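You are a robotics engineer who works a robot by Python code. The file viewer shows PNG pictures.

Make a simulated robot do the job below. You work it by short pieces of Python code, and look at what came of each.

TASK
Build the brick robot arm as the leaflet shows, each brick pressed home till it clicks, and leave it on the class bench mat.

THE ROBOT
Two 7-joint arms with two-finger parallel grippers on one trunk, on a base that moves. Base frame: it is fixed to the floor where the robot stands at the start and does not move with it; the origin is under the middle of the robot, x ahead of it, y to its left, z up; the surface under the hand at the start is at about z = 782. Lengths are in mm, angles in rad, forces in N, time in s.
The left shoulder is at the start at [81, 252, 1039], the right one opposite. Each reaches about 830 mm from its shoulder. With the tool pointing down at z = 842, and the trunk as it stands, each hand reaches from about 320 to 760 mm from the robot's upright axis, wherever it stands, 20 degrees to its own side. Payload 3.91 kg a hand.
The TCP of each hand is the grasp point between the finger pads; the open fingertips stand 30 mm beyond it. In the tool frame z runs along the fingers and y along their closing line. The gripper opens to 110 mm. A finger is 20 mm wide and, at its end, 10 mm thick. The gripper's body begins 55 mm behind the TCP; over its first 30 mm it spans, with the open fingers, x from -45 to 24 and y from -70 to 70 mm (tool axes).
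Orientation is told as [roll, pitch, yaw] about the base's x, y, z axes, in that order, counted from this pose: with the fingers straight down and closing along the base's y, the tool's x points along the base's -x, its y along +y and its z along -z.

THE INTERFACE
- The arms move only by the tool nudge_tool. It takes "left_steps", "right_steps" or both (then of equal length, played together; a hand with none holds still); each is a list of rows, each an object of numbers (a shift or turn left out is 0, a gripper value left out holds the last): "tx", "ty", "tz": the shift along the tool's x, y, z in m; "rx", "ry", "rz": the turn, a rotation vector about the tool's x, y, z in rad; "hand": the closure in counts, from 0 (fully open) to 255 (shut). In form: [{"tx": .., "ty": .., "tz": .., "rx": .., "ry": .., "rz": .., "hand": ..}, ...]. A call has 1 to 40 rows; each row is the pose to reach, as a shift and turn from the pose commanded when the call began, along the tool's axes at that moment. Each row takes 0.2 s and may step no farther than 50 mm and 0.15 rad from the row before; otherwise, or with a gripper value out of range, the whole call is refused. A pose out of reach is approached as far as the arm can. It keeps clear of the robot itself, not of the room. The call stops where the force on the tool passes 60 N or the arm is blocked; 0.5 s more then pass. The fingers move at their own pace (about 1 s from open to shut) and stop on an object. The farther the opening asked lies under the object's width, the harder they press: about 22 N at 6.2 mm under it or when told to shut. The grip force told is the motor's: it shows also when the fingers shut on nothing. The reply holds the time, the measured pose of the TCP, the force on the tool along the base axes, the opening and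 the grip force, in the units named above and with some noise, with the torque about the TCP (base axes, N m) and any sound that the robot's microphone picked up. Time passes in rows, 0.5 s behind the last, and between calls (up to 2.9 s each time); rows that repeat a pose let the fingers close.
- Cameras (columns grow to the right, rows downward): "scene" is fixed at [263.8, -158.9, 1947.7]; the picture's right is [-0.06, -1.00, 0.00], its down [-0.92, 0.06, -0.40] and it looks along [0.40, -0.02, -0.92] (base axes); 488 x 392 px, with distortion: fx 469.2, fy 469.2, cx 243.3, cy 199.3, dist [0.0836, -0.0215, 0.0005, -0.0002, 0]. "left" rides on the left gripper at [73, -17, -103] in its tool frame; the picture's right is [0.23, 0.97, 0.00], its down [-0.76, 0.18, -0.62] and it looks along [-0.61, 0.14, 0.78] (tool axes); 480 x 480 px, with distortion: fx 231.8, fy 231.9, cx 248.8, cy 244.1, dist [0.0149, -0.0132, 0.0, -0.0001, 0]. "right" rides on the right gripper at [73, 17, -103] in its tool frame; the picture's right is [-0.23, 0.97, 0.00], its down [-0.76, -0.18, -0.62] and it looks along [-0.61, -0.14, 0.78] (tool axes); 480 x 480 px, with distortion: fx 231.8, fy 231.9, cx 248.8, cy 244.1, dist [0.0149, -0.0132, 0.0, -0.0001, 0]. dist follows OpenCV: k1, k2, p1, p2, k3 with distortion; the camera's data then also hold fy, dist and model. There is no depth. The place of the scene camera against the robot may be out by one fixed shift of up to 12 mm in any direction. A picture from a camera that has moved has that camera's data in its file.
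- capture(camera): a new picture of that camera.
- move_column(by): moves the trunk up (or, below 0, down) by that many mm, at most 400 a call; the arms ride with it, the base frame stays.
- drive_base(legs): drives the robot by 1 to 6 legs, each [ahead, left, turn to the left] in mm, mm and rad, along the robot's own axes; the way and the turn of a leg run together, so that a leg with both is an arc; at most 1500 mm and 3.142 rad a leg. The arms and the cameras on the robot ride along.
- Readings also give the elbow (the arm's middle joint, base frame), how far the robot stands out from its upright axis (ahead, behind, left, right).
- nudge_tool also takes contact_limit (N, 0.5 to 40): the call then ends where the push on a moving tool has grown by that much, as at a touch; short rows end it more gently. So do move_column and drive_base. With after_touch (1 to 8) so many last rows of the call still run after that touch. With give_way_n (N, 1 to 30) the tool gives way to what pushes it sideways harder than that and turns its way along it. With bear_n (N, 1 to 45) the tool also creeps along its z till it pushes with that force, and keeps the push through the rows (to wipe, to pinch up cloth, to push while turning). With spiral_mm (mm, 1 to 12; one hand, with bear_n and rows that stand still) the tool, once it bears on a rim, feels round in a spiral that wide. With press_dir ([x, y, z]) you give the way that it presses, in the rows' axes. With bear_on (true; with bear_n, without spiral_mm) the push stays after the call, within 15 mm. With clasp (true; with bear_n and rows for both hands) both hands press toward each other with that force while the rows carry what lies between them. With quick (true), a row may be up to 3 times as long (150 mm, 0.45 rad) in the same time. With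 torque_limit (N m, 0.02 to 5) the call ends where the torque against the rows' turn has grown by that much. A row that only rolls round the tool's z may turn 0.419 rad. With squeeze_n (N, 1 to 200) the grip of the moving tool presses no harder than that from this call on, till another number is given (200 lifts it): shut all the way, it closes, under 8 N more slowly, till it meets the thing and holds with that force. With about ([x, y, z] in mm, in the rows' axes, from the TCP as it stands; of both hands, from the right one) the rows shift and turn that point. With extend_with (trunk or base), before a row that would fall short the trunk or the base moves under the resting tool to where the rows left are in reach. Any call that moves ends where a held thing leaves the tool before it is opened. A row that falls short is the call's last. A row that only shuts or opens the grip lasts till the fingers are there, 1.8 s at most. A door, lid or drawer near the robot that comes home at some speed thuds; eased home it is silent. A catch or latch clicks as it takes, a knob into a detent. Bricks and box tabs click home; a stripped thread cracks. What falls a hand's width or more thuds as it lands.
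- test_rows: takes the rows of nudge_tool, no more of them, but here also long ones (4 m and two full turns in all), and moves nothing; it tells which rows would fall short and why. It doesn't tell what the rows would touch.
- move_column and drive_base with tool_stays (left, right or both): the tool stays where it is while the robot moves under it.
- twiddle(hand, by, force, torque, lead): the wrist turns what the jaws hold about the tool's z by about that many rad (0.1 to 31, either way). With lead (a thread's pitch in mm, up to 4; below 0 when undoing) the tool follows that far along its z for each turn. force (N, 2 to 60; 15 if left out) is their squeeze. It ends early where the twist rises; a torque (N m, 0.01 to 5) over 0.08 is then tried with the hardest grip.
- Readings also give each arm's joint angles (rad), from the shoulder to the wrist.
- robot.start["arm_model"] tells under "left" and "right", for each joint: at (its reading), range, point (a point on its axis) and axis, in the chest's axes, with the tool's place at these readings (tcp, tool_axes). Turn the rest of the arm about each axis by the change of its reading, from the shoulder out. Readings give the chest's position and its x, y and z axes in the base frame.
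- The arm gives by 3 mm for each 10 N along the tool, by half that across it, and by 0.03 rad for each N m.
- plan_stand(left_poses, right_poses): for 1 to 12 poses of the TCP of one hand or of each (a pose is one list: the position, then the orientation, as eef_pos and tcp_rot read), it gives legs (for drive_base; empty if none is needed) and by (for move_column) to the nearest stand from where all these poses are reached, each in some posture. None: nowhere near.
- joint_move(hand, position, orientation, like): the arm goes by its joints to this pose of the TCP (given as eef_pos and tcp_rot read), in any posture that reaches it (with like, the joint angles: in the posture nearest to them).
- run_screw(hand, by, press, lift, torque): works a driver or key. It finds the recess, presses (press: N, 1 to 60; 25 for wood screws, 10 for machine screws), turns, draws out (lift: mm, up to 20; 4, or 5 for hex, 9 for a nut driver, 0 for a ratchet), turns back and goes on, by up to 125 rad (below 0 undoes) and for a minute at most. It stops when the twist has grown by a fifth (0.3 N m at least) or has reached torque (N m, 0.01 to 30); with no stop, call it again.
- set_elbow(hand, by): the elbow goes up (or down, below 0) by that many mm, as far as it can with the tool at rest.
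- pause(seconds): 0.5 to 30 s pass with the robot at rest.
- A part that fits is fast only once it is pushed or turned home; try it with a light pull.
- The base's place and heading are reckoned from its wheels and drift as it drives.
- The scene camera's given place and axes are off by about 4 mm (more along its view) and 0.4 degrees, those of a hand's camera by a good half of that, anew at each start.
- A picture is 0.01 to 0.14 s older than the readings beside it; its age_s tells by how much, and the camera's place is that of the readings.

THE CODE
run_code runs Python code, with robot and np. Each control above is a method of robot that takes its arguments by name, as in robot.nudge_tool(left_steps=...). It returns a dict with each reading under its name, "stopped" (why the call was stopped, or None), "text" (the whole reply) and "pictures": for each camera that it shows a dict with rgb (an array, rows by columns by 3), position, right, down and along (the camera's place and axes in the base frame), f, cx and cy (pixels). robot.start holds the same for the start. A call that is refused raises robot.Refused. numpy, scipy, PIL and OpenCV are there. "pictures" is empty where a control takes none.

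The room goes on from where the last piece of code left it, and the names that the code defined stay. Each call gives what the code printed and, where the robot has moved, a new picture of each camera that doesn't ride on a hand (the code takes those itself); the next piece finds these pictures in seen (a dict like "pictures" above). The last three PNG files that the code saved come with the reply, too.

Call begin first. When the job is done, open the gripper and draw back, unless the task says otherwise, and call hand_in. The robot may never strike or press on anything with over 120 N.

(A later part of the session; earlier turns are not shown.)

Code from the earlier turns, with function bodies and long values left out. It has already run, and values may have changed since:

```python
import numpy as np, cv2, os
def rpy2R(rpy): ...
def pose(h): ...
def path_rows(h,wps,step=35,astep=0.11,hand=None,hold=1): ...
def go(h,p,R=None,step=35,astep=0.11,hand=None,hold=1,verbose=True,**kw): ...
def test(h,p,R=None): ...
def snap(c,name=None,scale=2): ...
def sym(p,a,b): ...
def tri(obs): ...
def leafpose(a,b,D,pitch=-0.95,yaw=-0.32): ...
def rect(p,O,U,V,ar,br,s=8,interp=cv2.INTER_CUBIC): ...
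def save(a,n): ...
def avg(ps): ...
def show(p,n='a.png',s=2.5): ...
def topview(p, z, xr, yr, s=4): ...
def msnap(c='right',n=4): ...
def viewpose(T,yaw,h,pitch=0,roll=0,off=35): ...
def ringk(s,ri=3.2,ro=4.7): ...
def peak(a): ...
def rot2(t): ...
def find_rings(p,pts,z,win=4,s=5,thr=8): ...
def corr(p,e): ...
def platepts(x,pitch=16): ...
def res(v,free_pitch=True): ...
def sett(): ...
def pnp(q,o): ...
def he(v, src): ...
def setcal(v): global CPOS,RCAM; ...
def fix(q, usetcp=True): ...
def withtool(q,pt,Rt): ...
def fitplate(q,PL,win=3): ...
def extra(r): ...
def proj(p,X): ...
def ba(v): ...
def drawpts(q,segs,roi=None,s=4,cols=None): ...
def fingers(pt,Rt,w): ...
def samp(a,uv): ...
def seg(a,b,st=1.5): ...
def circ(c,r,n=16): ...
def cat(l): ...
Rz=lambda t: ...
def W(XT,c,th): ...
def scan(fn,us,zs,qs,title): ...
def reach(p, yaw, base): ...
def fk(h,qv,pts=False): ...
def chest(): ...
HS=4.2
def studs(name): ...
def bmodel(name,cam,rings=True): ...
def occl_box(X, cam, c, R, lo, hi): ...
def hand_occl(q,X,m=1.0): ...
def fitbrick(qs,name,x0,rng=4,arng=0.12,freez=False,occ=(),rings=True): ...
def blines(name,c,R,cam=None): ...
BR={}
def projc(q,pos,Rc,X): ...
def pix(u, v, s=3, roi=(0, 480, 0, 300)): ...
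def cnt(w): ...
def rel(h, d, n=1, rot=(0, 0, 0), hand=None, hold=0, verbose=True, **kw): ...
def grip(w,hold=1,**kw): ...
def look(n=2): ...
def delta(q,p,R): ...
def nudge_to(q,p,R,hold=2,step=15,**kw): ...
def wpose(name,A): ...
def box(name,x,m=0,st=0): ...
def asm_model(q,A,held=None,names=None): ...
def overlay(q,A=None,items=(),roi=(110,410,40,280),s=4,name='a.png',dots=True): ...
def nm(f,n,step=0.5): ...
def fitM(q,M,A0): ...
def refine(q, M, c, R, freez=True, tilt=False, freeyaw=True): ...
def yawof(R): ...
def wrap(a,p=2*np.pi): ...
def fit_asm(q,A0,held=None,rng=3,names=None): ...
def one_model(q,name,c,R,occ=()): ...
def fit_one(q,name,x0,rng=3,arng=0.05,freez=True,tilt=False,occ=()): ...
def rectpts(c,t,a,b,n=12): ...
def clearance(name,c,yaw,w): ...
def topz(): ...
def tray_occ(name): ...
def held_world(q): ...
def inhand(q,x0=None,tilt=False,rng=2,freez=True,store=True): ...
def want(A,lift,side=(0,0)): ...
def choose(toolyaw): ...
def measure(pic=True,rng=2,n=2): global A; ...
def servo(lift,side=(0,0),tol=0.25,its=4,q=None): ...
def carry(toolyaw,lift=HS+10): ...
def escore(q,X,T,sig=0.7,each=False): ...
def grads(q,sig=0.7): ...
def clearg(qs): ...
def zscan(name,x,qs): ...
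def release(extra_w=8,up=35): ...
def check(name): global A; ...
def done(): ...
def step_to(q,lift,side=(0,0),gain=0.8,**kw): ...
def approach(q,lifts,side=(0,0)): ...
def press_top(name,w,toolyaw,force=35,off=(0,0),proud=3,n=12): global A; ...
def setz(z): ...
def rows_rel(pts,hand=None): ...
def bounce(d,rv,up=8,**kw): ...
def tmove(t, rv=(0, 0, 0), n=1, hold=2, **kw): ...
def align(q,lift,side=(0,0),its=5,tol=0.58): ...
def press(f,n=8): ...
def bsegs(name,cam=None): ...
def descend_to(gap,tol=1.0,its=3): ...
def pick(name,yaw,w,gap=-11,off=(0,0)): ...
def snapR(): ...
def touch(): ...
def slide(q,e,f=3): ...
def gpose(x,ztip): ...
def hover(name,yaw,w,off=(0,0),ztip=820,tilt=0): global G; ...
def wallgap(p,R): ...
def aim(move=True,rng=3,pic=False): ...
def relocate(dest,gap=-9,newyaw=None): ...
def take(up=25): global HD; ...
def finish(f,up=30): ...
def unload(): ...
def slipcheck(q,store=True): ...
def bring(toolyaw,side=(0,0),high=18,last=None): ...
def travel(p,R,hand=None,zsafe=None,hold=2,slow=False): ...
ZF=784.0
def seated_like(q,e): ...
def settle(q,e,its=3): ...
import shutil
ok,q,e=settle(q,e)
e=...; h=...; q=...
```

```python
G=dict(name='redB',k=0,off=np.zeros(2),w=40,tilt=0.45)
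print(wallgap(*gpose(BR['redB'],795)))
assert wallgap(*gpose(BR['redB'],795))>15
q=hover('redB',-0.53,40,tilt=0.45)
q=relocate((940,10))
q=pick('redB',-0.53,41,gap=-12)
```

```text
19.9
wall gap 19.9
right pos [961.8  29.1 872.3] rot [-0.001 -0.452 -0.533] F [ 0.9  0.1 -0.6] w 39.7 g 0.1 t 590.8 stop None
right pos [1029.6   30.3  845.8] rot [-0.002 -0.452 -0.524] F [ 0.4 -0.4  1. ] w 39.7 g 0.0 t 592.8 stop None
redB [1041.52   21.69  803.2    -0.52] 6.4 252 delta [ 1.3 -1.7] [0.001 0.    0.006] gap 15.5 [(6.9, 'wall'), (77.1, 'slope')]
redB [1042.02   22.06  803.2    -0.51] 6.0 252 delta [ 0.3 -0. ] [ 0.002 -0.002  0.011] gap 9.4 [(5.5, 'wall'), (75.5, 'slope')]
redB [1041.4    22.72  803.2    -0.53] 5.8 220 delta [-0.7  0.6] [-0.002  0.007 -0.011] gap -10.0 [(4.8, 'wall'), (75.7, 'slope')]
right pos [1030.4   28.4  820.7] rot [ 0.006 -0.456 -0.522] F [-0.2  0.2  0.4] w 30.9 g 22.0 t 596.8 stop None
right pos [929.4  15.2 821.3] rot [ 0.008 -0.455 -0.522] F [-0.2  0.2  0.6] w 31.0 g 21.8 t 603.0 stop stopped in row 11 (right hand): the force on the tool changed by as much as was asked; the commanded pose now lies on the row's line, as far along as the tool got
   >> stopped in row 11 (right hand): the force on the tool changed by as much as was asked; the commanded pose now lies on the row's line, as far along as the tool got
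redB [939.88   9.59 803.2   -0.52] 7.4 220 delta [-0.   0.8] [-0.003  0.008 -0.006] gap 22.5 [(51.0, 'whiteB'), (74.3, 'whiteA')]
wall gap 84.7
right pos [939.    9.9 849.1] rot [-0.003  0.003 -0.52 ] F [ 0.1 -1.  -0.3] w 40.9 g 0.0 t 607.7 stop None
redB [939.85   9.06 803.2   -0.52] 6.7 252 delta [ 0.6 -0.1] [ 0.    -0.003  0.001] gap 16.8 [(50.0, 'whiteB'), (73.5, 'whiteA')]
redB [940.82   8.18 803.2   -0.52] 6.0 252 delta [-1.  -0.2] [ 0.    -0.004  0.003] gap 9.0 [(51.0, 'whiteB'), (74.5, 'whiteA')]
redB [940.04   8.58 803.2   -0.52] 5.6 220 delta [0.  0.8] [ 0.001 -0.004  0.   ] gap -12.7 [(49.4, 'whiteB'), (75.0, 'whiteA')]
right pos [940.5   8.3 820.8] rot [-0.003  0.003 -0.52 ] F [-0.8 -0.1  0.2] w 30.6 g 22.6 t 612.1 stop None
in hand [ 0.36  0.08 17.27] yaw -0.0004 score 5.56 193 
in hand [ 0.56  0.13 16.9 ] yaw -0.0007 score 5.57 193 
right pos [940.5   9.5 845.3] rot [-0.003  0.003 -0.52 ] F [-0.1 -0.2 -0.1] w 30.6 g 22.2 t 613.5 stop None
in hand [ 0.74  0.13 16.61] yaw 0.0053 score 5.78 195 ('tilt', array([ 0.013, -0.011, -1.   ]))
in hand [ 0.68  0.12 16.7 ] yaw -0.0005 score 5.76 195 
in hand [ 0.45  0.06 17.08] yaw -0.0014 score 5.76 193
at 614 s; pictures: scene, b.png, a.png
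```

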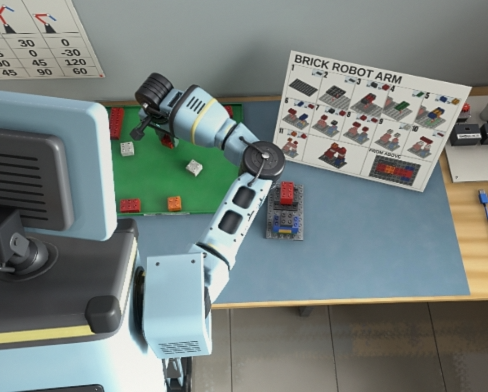

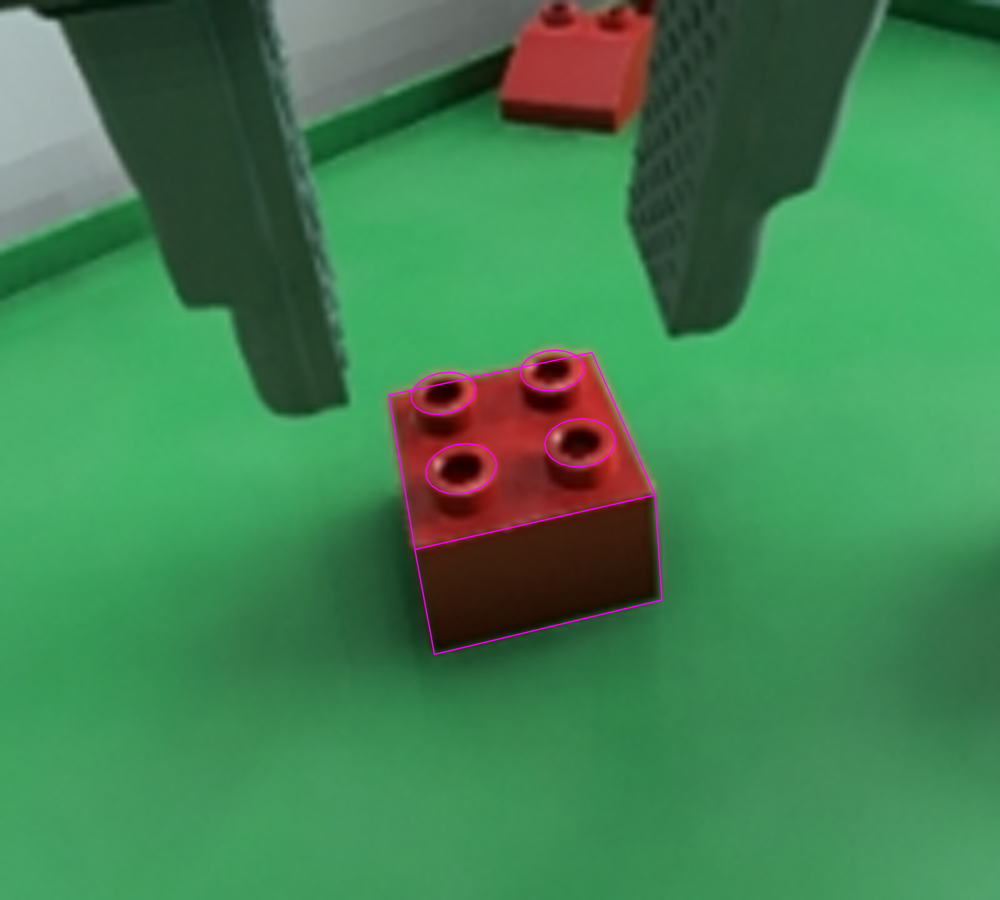

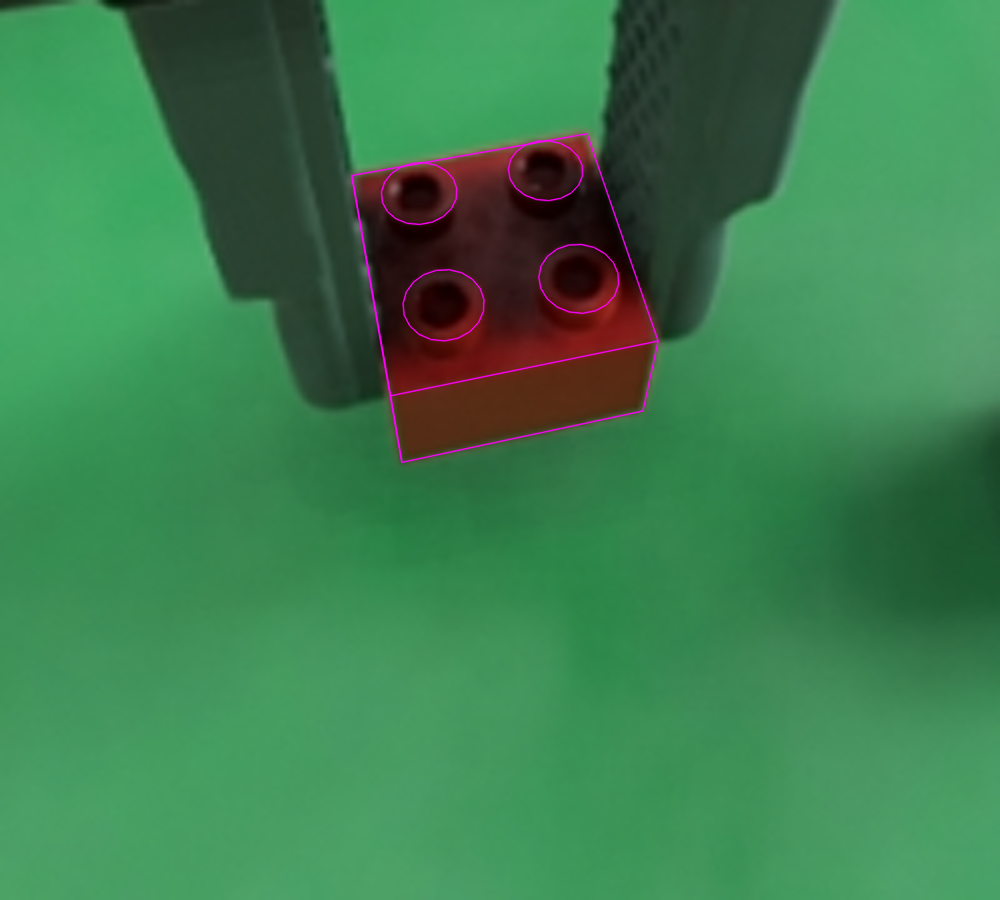

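```python
q=bring(-0.125)
q,e,ey=touch()
ok,q,e=settle(q,e)
shutil.copy('a.png','c.png')
if ok: h,q,e=finish(24)
```

```text
right pos [ 754.5 -299.6  883.2] rot [-0.003  0.001 -0.129] F [-0.4 -0.4 -0.1] w 30.6 g 22.0 t 620.4 stop None
slip along the fingers -0.2 score 7.07
A [ 723.548 -294.85   786.74    -0.127] 6.9 1606 | off u,v [-1.02 -0.66] above seat 15.35 yaw -0.0031 tilt [0.002 0.003]
in hand [ 0.45  0.1  16.94] yaw 0.0048 score 7.22 192 
   move [-1.  0.  4.] [0. 0. 0.]
A [ 723.748 -294.957  787.242   -0.126] 6.6 1610 | off u,v [ 0.27 -0.58] above seat 11.08 yaw -0.0033 tilt [0.001 0.003]
   move [0. 0. 4.] [0. 0. 0.]
A [ 723.026 -295.314  787.978   -0.126] 6.4 1557 | off u,v [-0.83  0.26] above seat 6.75 yaw -0.003 tilt [0.001 0.003]
   move [-1.  0.  0.] [0. 0. 0.]
A [ 723.966 -294.541  786.531   -0.126] 6.4 1561 | off u,v [1.27 0.57] above seat 7.94 yaw -0.0022 tilt [0.001 0.002]
   move [ 1. -1.  0.] [0. 0. 0.]
A [ 724.036 -294.298  787.648   -0.126] 6.7 1589 | off u,v [ 0.23 -0.63] above seat 7.96 yaw -0.0036 tilt [0.001 0.002]
   move [0. 1. 0.] [0. 0. 0.]
A [ 723.765 -294.418  786.382   -0.126] 6.7 1533 | off u,v [ 0.3  -0.61] above seat 8.7 yaw -0.0036 tilt [0.001 0.002]
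   move [0. 0. 2.] [0. 0. 0.]
A [ 723.684 -294.315  786.487   -0.127] 6.7 1568 | off u,v [0.26 0.5 ] above seat 6.86 yaw -0.0026 tilt [0.002 0.002]
slip along the fingers -0.2 score 7.02
   >> stopped in row 5 (right hand): the force on the tool changed by as much as was asked; the commanded pose now lies on the row's line, as far along as the tool got
right pos [ 756.3 -299.7  871.8] rot [-0.003  0.001 -0.129] F [ 0.  -0.7  2.3] w 30.6 g 21.5 t 627.1 stop None
A [ 723.664 -295.305  787.331   -0.128] 6.6 1533 | off u,v [0.12 0.12] above seat 3.23 yaw -0.0017 tilt [0.001 0.002]
   toward camera -0.19 across 0.1 lift 3.23
   >> heard: click
right pos [ 757.4 -299.1  867. ] rot [-0.003 -0.001 -0.131] F [-2.8 -1.6 22.2] w 30.6 g 22.1 t 628.9 stop None
A [ 724.287 -295.413  786.132   -0.129] 6.4 1501 | off u,v [0.03 0.18] above seat 0.01 yaw -0.0016 tilt [-0.001  0.003]
right pos [ 757.9 -299.2  867.1] rot [-0.002  0.003 -0.13 ] F [-2.8 -0.4  3.3] w 30.6 g 22.1 t 631.7 stop None
right pos [ 756.  -301.5  898.1] rot [-0.002 -0.002 -0.13 ] F [-0.2 -0.8  1. ] w 36.6 g 0.0 t 634.0 stop None
A [ 723.804 -294.35   788.001   -0.129] | redB off [-0.47  0.26  1.27] yaw 0.0091 tilt [ 0.037 -0.029] 7.0 220
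at 634 s; pictures: scene, c.png, a.png
```

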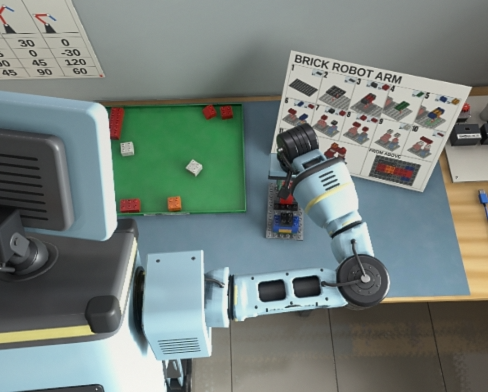

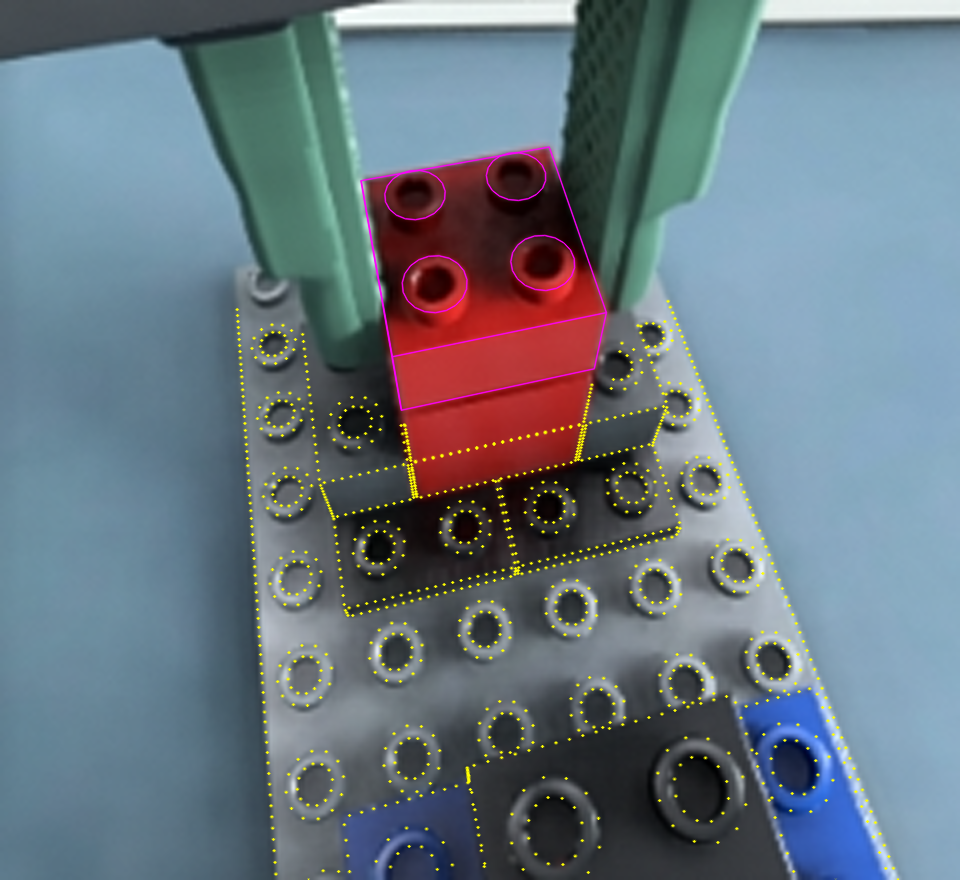

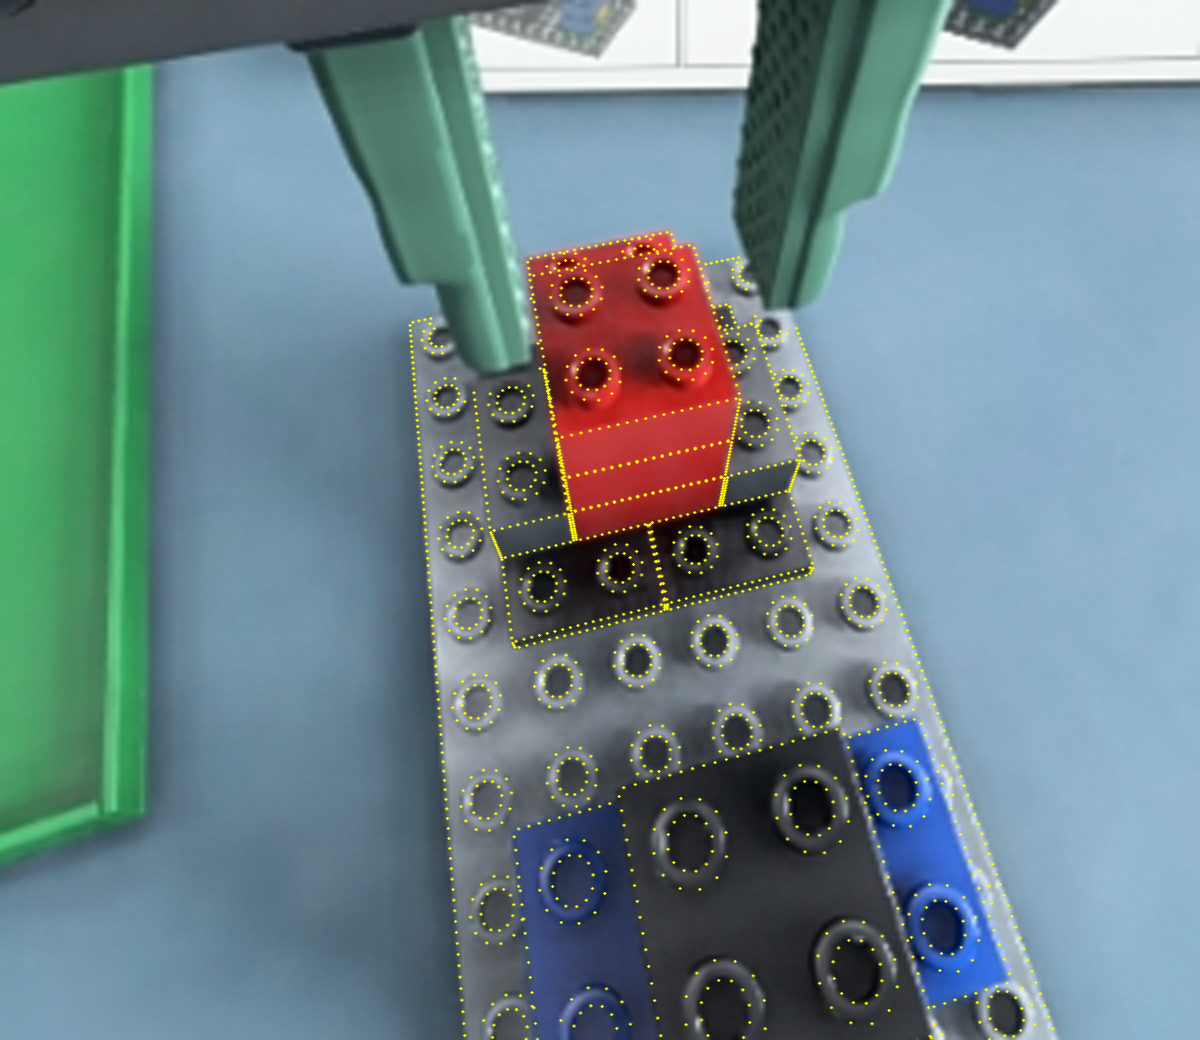

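```python
G=dict(name='slope',k=0,off=np.zeros(2),w=0,tilt=0.4)
Rd=rpy2R([0,-0.4,0.1])
def slope_pt(x,h): return np.r_[x[:2]+rot2(x[3])@[-8,-8],ZF+19.2+HS+h]-Rd@[10,0,30]
p=slope_pt(BR['slope'],14); print(p,wallgap(p,Rd))
travel(p+[-70,0,25],Rd,hand=255,hold=0); go('right',p+[-12,0,10],Rd,step=15,hold=2)
q=look(3)
for k in('slope','redC'):
    x0=BR[k].copy(); x0[2]=ZF+19.2
    BR[k],s_,n=fit_one(q,k,x0,rng=3,freez=False); print(k,BR[k],s_,n)
overlay(q,None,[(k,BR[k]) for k in('slope','redC')],roi=(120,380,90,300),s=4)
```

```text
[1049.933 -108.398  852.926] 14.3
right pos [ 978.3 -103.4  875.6] rot [-0.001 -0.395  0.1  ] F [-0.1 -0.5  0.8] w 0.1 g 17.5 t 637.4 stop None
right pos [1041.2 -110.3  864.3] rot [ 0.    -0.402  0.101] F [ 0.4 -0.1  0.2] w 0.1 g 17.0 t 638.9 stop None
slope [1043.443 -103.356  803.2      1.942] 5.343660121412903 212
redC [1037.801 -153.586  803.2      0.118] 5.379471760284698 252
at 639 s; pictures: scene, a.png
```

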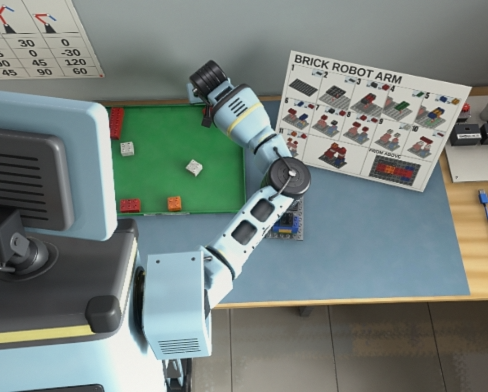

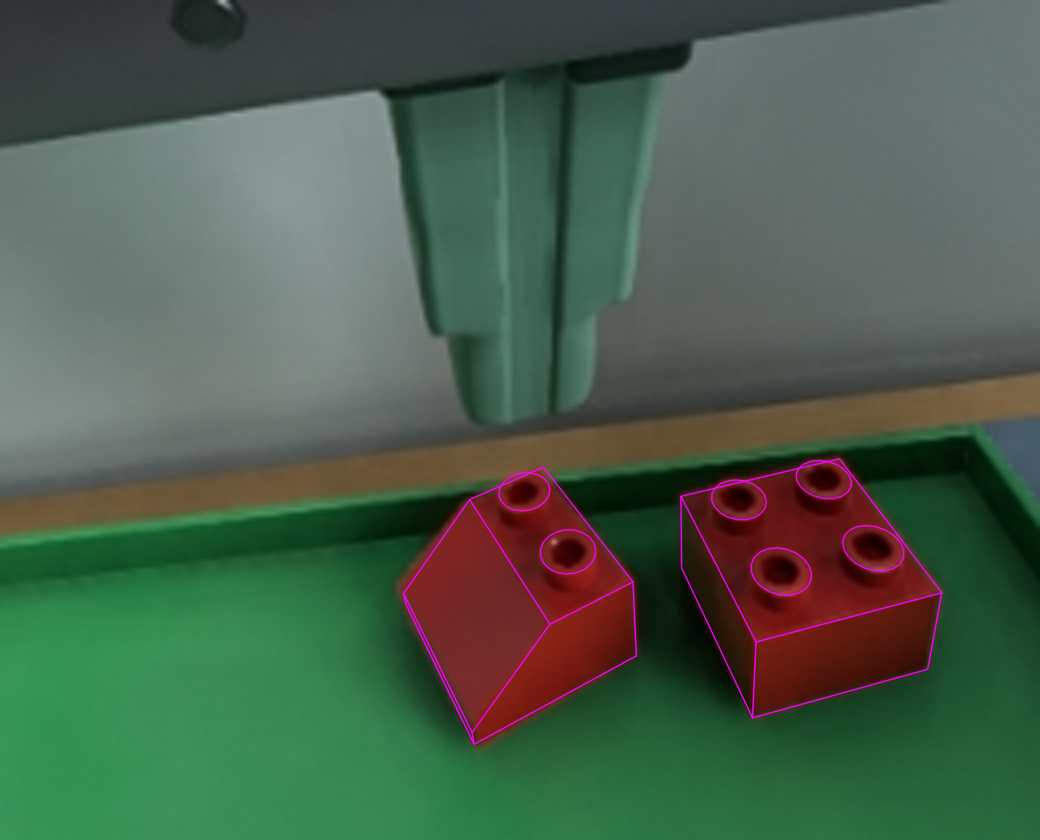

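```python
p=slope_pt(BR['slope'],5)+[-1,0,0]; d,rv=delta(q,p,Rd)
rel('right',d,n=6,hold=1,contact_limit=3)
rel('right',[0,0,-9],n=10,contact_limit=2)
dn=(pose('right')[1].T@[0,0,-1.]).tolist()
q=look(); show(q,'b.png')
rel('right',[-24,6,0],n=10,hold=1,bear_n=3,press_dir=dn)
q=look(); x0=BR['slope']+[-24,6,0,0]; BR['slope'],s_,n=fit_one(q,'slope',x0,rng=5,arng=0.2,freez=False); print(BR['slope'],s_)
overlay(q,None,[(k,BR[k]) for k in('slope','redC')],roi=(120,380,90,300),s=4)
```

```text
right pos [1049.4 -109.   841.8] rot [ 0.    -0.402  0.101] F [-0.6  0.3 -0.2] w 0.1 g 17.3 t 640.7 stop None
right pos [1048.5 -108.1  839.9] rot [ 0.    -0.402  0.101] F [-0.9  0.   0.2] w 0.1 g 16.8 t 642.7 stop stopped in row 7 (right hand): the force on the tool changed by as much as was asked; the commanded pose now lies on the row's line, as far along as the tool got
   >> stopped in row 7 (right hand): the force on the tool changed by as much as was asked; the commanded pose now lies on the row's line, as far along as the tool got
right pos [1026.4 -101.   840. ] rot [ 0.    -0.407  0.1  ] F [0.9 0.2 3.4] w 0.1 g 17.0 t 645.1 stop None
[1018.958  -96.45   803.2      1.96 ] 5.712397369686957
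at 645 s; pictures: scene, b.png, a.png
```

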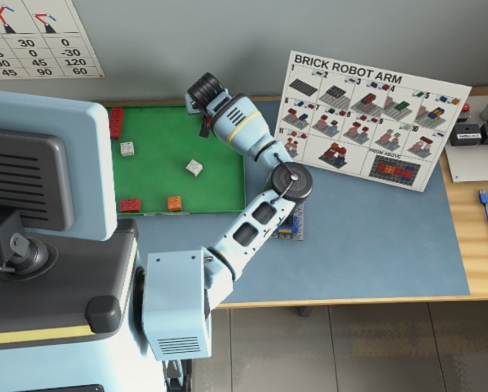

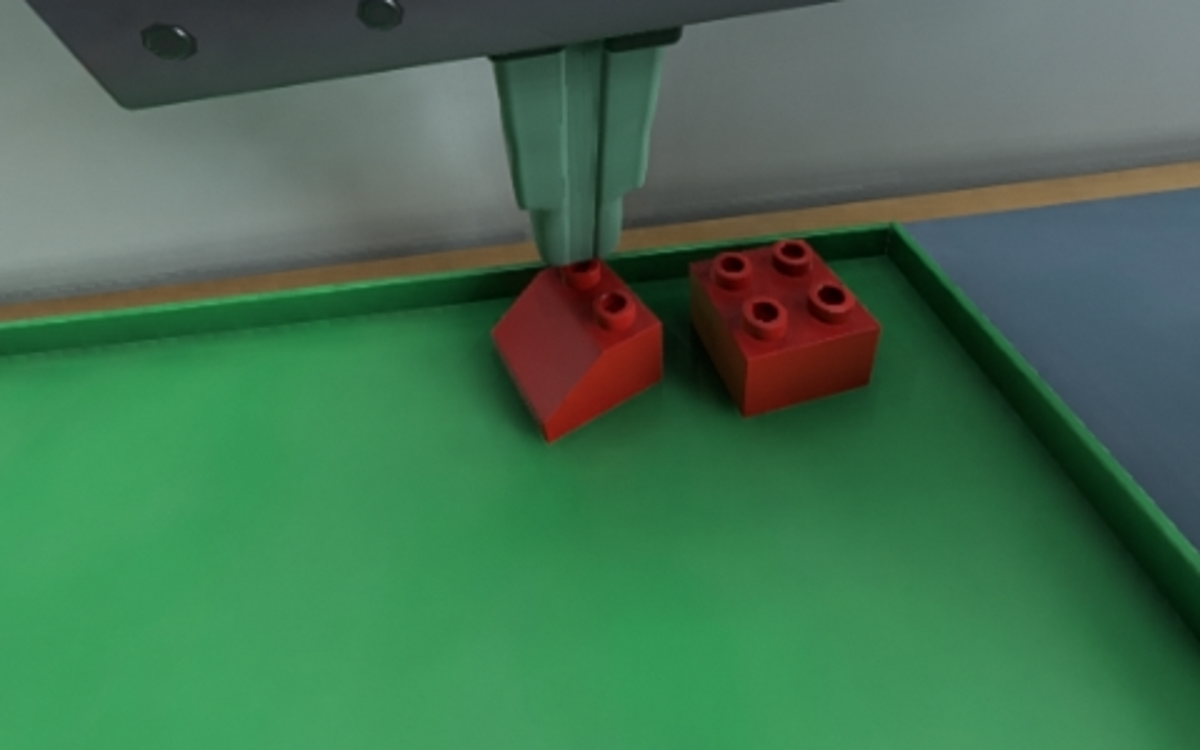

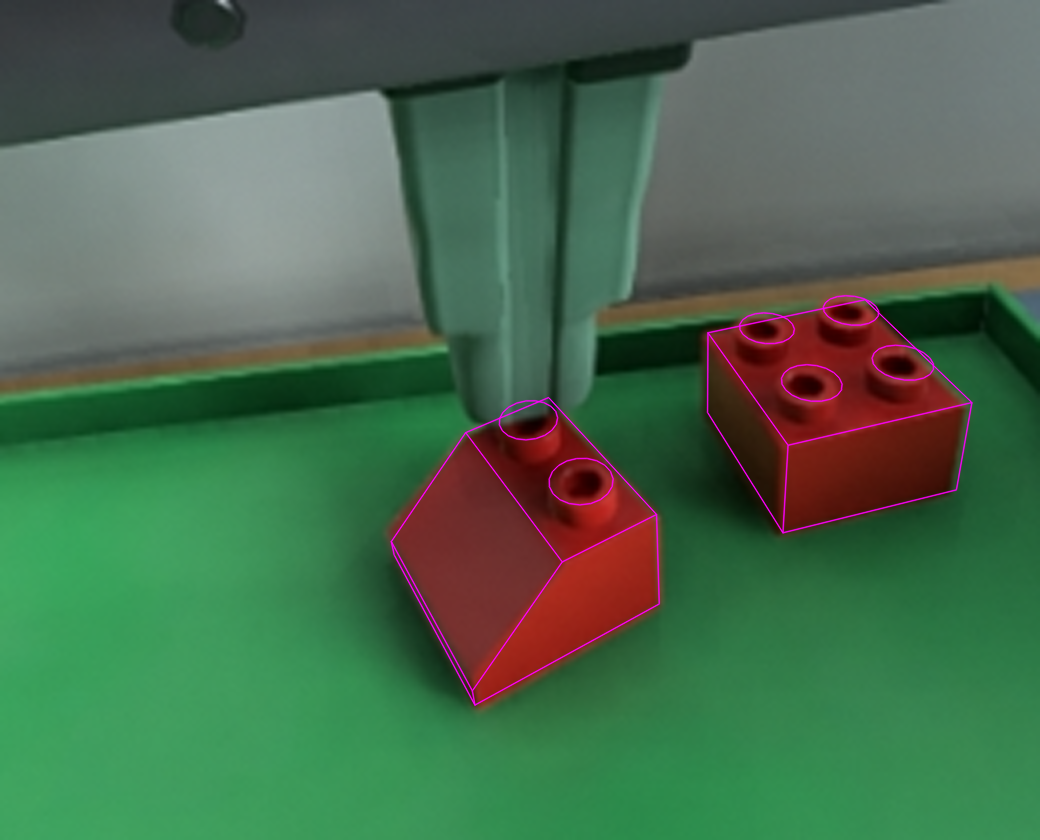

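```python
rel('right',[-50,28,0],n=18,hold=1,bear_n=3,press_dir=dn)
rel('right',[0,0,25],n=3,hold=2)
q=look(); x0=BR['slope']+[-50,28,0,0]; BR['slope'],s_,n=fit_one(q,'slope',x0,rng=5,arng=0.25,freez=False); print(BR['slope'],s_)
overlay(q,None,[(k,BR[k]) for k in('slope',)],roi=(120,380,90,300),s=4,name='c.png')
q=hover('redC',0.11,40,tilt=0.35)
q=relocate((905,-135))
q=pick('redC',0.11,41,gap=-12)
```

```text
right pos [975.4 -75.8 840.3] rot [-0.002 -0.405  0.1  ] F [ 1.8 -0.6  4.2] w 0.1 g 17.4 t 649.1 stop None
right pos [974.6 -74.9 864.4] rot [ 0.    -0.401  0.101] F [0.4 0.3 0. ] w 0.1 g 17.1 t 650.1 stop None
[967.553 -69.43  803.2     1.957] 6.252933504967761
wall gap 30.6
right pos [ 960.3 -156.2  871.9] rot [ 0.005 -0.357  0.116] F [0.6 0.4 0.4] w 40.0 g 0.0 t 651.8 stop None
right pos [1028.9 -153.5  848.9] rot [-0.001 -0.351  0.117] F [0.2 0.1 0.4] w 40.0 g 0.1 t 653.8 stop None
redC [1037.08 -152.54  803.2     0.11] 5.2 220 delta [-1.  0.] [ 0.001  0.    -0.01 ] gap 17.0 [(10.6, 'wall'), (58.3, 'slope')]
redC [1036.25 -153.73  803.2     0.12] 5.4 252 delta [-0.3 -0.1] [ 0.003 -0.     0.008] gap 8.4 [(11.8, 'wall'), (58.4, 'slope')]
redC [1037.03 -152.26  803.2     0.12] 5.4 252 delta [ 2.5 -0.6] [ 0.002 -0.002 -0.001] gap -8.4 [(13.8, 'wall'), (55.4, 'slope')]
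redC [1036.41 -152.04  803.2     0.12] 5.3 252 delta [ 0.4 -0.2] [ 0.002 -0.001 -0.002] gap -9.6 [(12.7, 'wall'), (56.5, 'slope')]
right pos [1026.7 -153.9  821.9] rot [-0.001 -0.349  0.119] F [ 0.3 -0.2  0.5] w 30.6 g 21.8 t 658.6 stop None
right pos [ 895.  -138.4  822.4] rot [-0.001 -0.349  0.119] F [ 1.3 -0.3  0. ] w 30.6 g 21.5 t 665.2 stop stopped in row 10 (right hand): the force on the tool changed by as much as was asked; the commanded pose now lies on the row's line, as far along as the tool got
   >> stopped in row 10 (right hand): the force on the tool changed by as much as was asked; the commanded pose now lies on the row's line, as far along as the tool got
redC [ 904.83 -136.24  803.2     0.12] 7.0 220 delta [-0.7  1.2] [ 0.002 -0.     0.003] gap 22.2 [(24.2, 'wall'), (40.8, 'whiteB')]
wall gap 128.9
right pos [ 904.2 -136.3  851.4] rot [-0.001  0.002  0.117] F [-0.2 -0.1 -0.4] w 40.5 g 0.0 t 669.3 stop None
redC [ 904.59 -136.35  803.2     0.12] 6.5 220 delta [1.2 0.8] [ 0.002 -0.002  0.002] gap 17.7 [(23.8, 'wall'), (38.8, 'whiteB')]
redC [ 904.84 -136.56  803.2     0.12] 6.1 252 delta [-0.9 -1.2] [ 0.002 -0.001  0.002] gap 7.4 [(25.7, 'wall'), (39.0, 'whiteB')]
redC [ 906.11 -136.58  803.2     0.13] 6.4 252 delta [1.1 0.3] [ 0.001 -0.001  0.007] gap 9.5 [(24.3, 'wall'), (39.6, 'whiteB')]
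redC [ 904.77 -135.99  803.2     0.13] 6.4 220 delta [-2.  -0.1] [-0.001 -0.001 -0.004] gap -13.8 [(25.3, 'wall'), (39.8, 'whiteB')]
redC [ 905.48 -137.15  803.2     0.13] 6.3 252 delta [ 0.4 -0.3] [-0.    -0.002 -0.003] gap -11.3 [(24.2, 'wall'), (39.5, 'whiteB')]
right pos [ 905.8 -137.2  822.7] rot [0.001 0.002 0.127] F [ 0.3 -0.7 -0.1] w 30.4 g 21.8 t 675.5 stop None
in hand [-0.25 -0.03 18.66] yaw 0.0038 score 6.23 192 
in hand [-0.67 -0.1  19.4 ] yaw 0.0037 score 6.25 192 
right pos [ 906.9 -136.3  846.2] rot [0.001 0.002 0.127] F [ 0.7  0.8 -0.4] w 30.4 g 21.7 t 676.8 stop None
in hand [-0.42 -0.09 19.09] yaw 0.0027 score 6.88 193 ('tilt', array([ 0.009,  0.   , -1.   ]))
in hand [-0.35 -0.08 18.98] yaw 0.0024 score 6.87 193 
in hand [-0.28 -0.05 18.88] yaw 0.0033 score 6.87 192
at 677 s; pictures: scene, c.png, b.png, a.png
```

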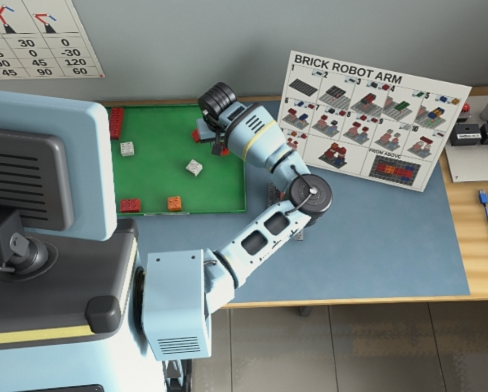

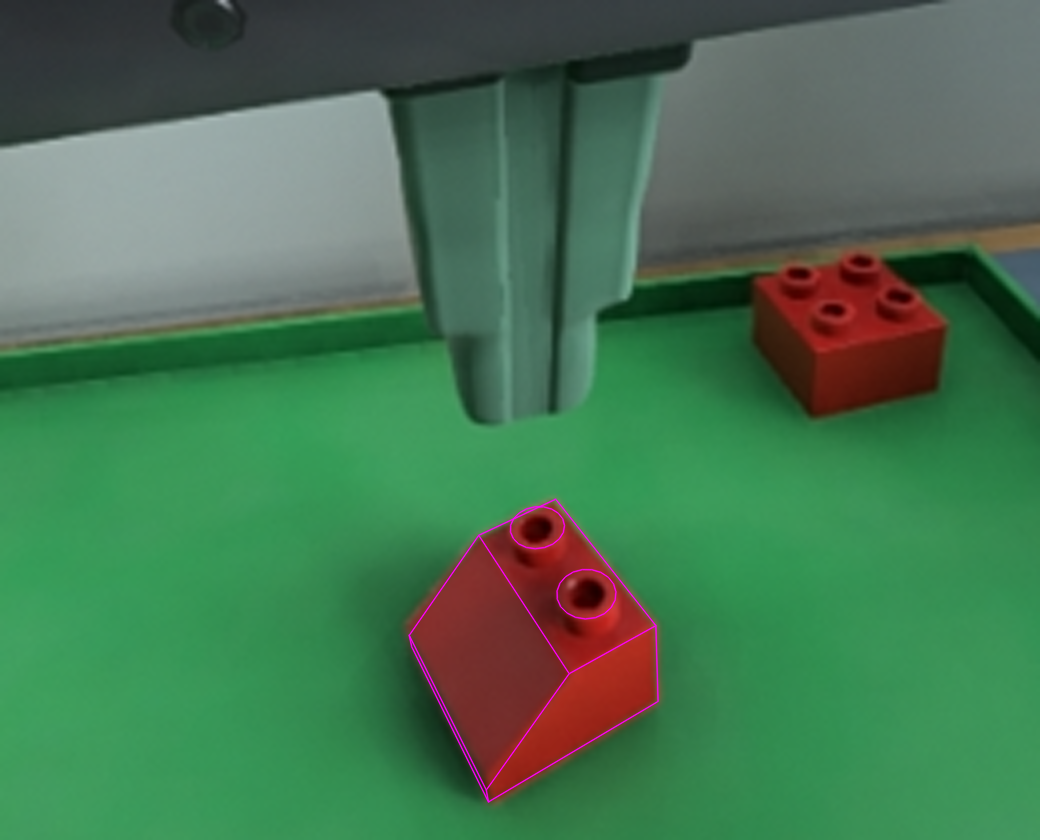

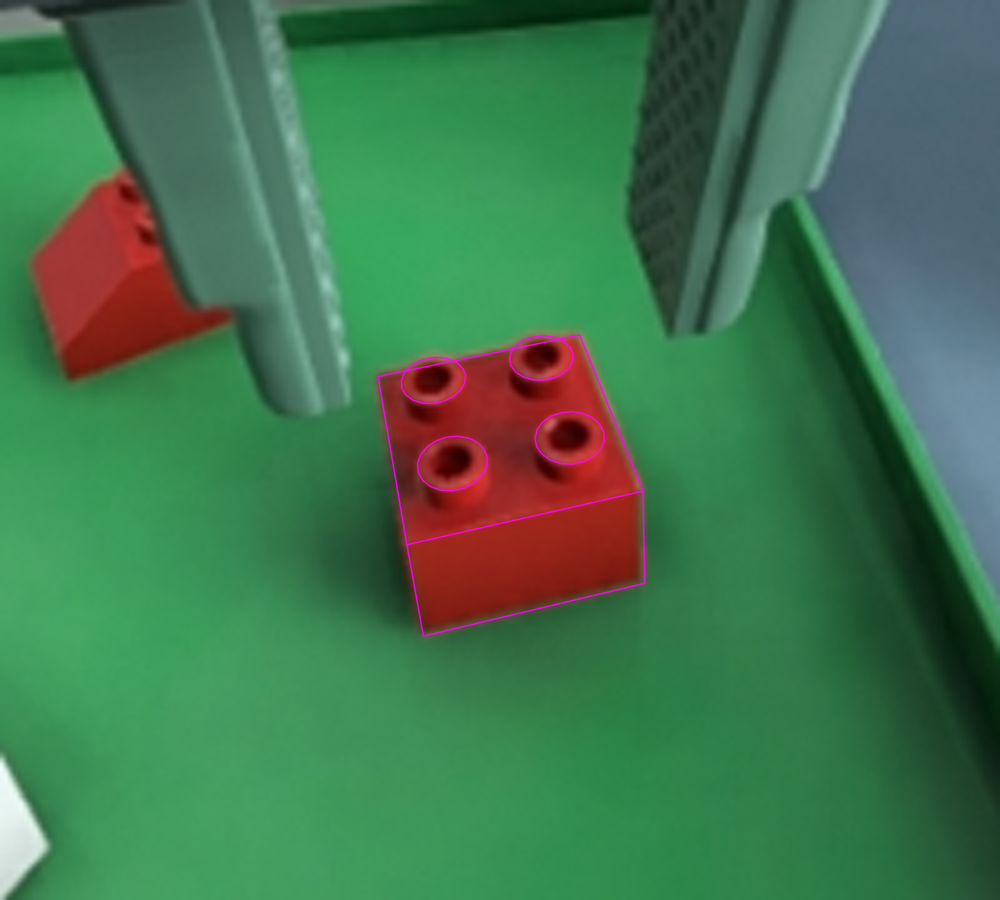

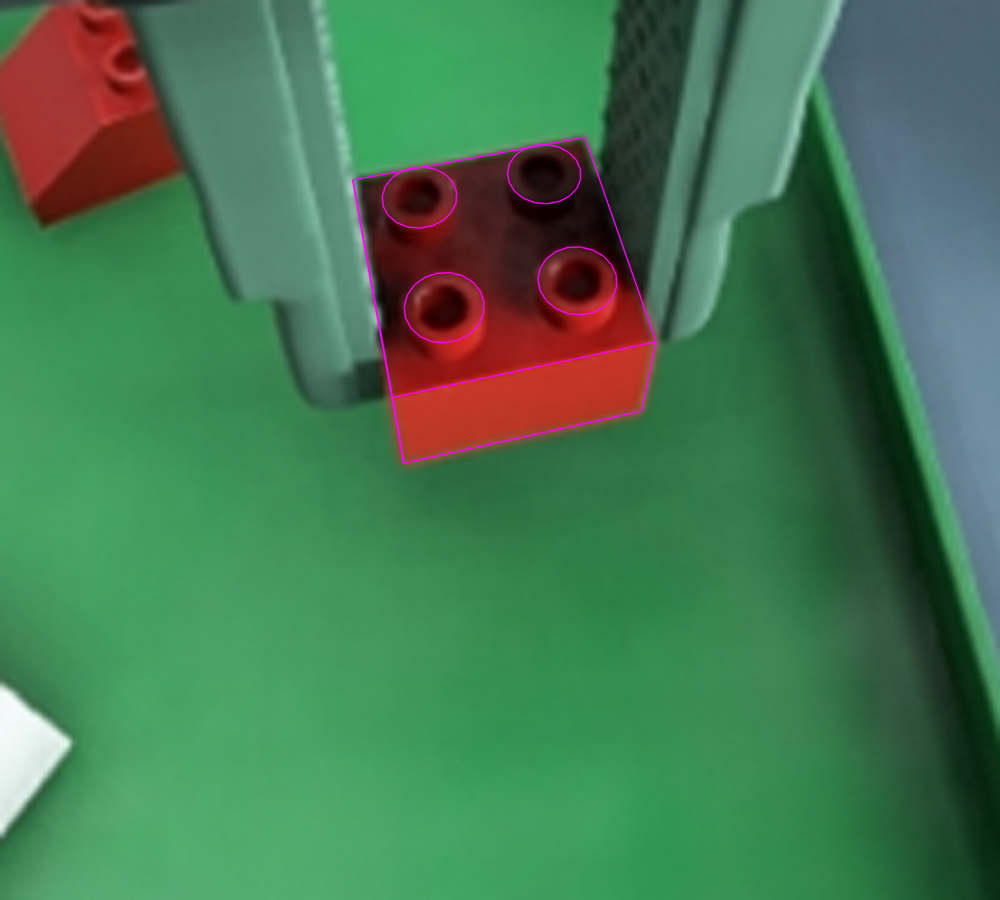

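```python
q=bring(-1.70)
q,e,ey=touch()
ok,q,e=settle(q,e)
shutil.copy('a.png','c.png')
if ok: h,q,e=finish(24)
```

```text
right pos [ 673.5 -289.1  907.5] rot [-0.002  0.004 -1.693] F [-0.1  0.2  0.5] w 30.4 g 22.0 t 684.3 stop None
slip along the fingers -0.3 score 7.79
A [ 723.558 -294.749  787.075   -0.127] 6.6 2300 | off u,v [-3.12 -0.77] above seat 18.96 yaw 0.0045 tilt [ 0.002 -0.003]
in hand [ 0.3   0.39 17.58] yaw 0.0052 score 7.82 193 
   move [0. 3. 8.] [0. 0. 0.]
A [ 723.948 -295.821  786.985   -0.129] 6.6 2276 | off u,v [0.73 0.67] above seat 10.64 yaw 0.0056 tilt [ 0.002 -0.003]
   move [-1. -1.  4.] [0. 0. 0.]
A [ 723.916 -295.7    788.05    -0.128] 6.6 2253 | off u,v [-0.21 -0.34] above seat 6.59 yaw 0.0053 tilt [ 0.002 -0.003]
slip along the fingers -0.3 score 7.7
   >> stopped in row 6 (right hand): the force on the tool changed by as much as was asked; the commanded pose now lies on the row's line, as far along as the tool got
right pos [ 675.6 -288.7  892.9] rot [-0.001  0.002 -1.693] F [-0.1 -1.4  3.1] w 30.4 g 21.7 t 688.6 stop None
A [ 723.963 -294.607  787.109   -0.127] 6.6 2240 | off u,v [-1.28 -0.42] above seat 4.13 yaw 0.0046 tilt [ 0.001 -0.002]
   toward camera -1.01 across -1.42 lift 4.13
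   slide [0.7  1.29 0.  ]
right pos [ 676.5 -289.3  893.9] rot [-0.001  0.002 -1.693] F [-1.1 -0.2  2.9] w 30.4 g 21.6 t 689.9 stop None
A [ 723.475 -295.188  787.807   -0.126] 6.6 2241 | off u,v [-0.68 -0.39] above seat 4.08 yaw 0.0044 tilt [ 0.001 -0.002]
   toward camera -0.95 across -0.81 lift 4.08
   slide [0.7 0.7 0. ]
right pos [ 678.  -288.8  892.9] rot [-0.001  0.    -1.695] F [-0.8 -2.2  2.5] w 30.4 g 22.1 t 691.0 stop None
A [ 724.215 -295.032  787.541   -0.127] 6.6 2213 | off u,v [0.05 0.28] above seat 3.1 yaw 0.003 tilt [0.001 0.002]
   toward camera 0.28 across 0.05 lift 3.1
   >> heard: click
right pos [ 677.1 -288.   888.1] rot [ 0.003 -0.001 -1.697] F [-2.  -2.  23.7] w 30.4 g 22.1 t 693.0 stop None
A [ 724.287 -294.69   786.538   -0.127] 6.5 2208 | off u,v [0.12 0.25] above seat -0.39 yaw 0.0007 tilt [-0.003  0.001]
right pos [ 677.4 -288.   888.1] rot [ 0.002 -0.001 -1.694] F [ 0.2 -0.8  2.3] w 30.4 g 21.9 t 695.0 stop None
right pos [ 675.4 -286.5  917.5] rot [ 0.002 -0.001 -1.694] F [ 0.2  0.  -0.9] w 36.9 g 0.1 t 697.3 stop None
A [ 723.683 -294.416  786.007   -0.127] | redC off [0.48 1.06 2.14] yaw 0.0076 tilt [0.007 0.008] 7.9 220
at 697 s; pictures: scene, c.png, a.png
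```

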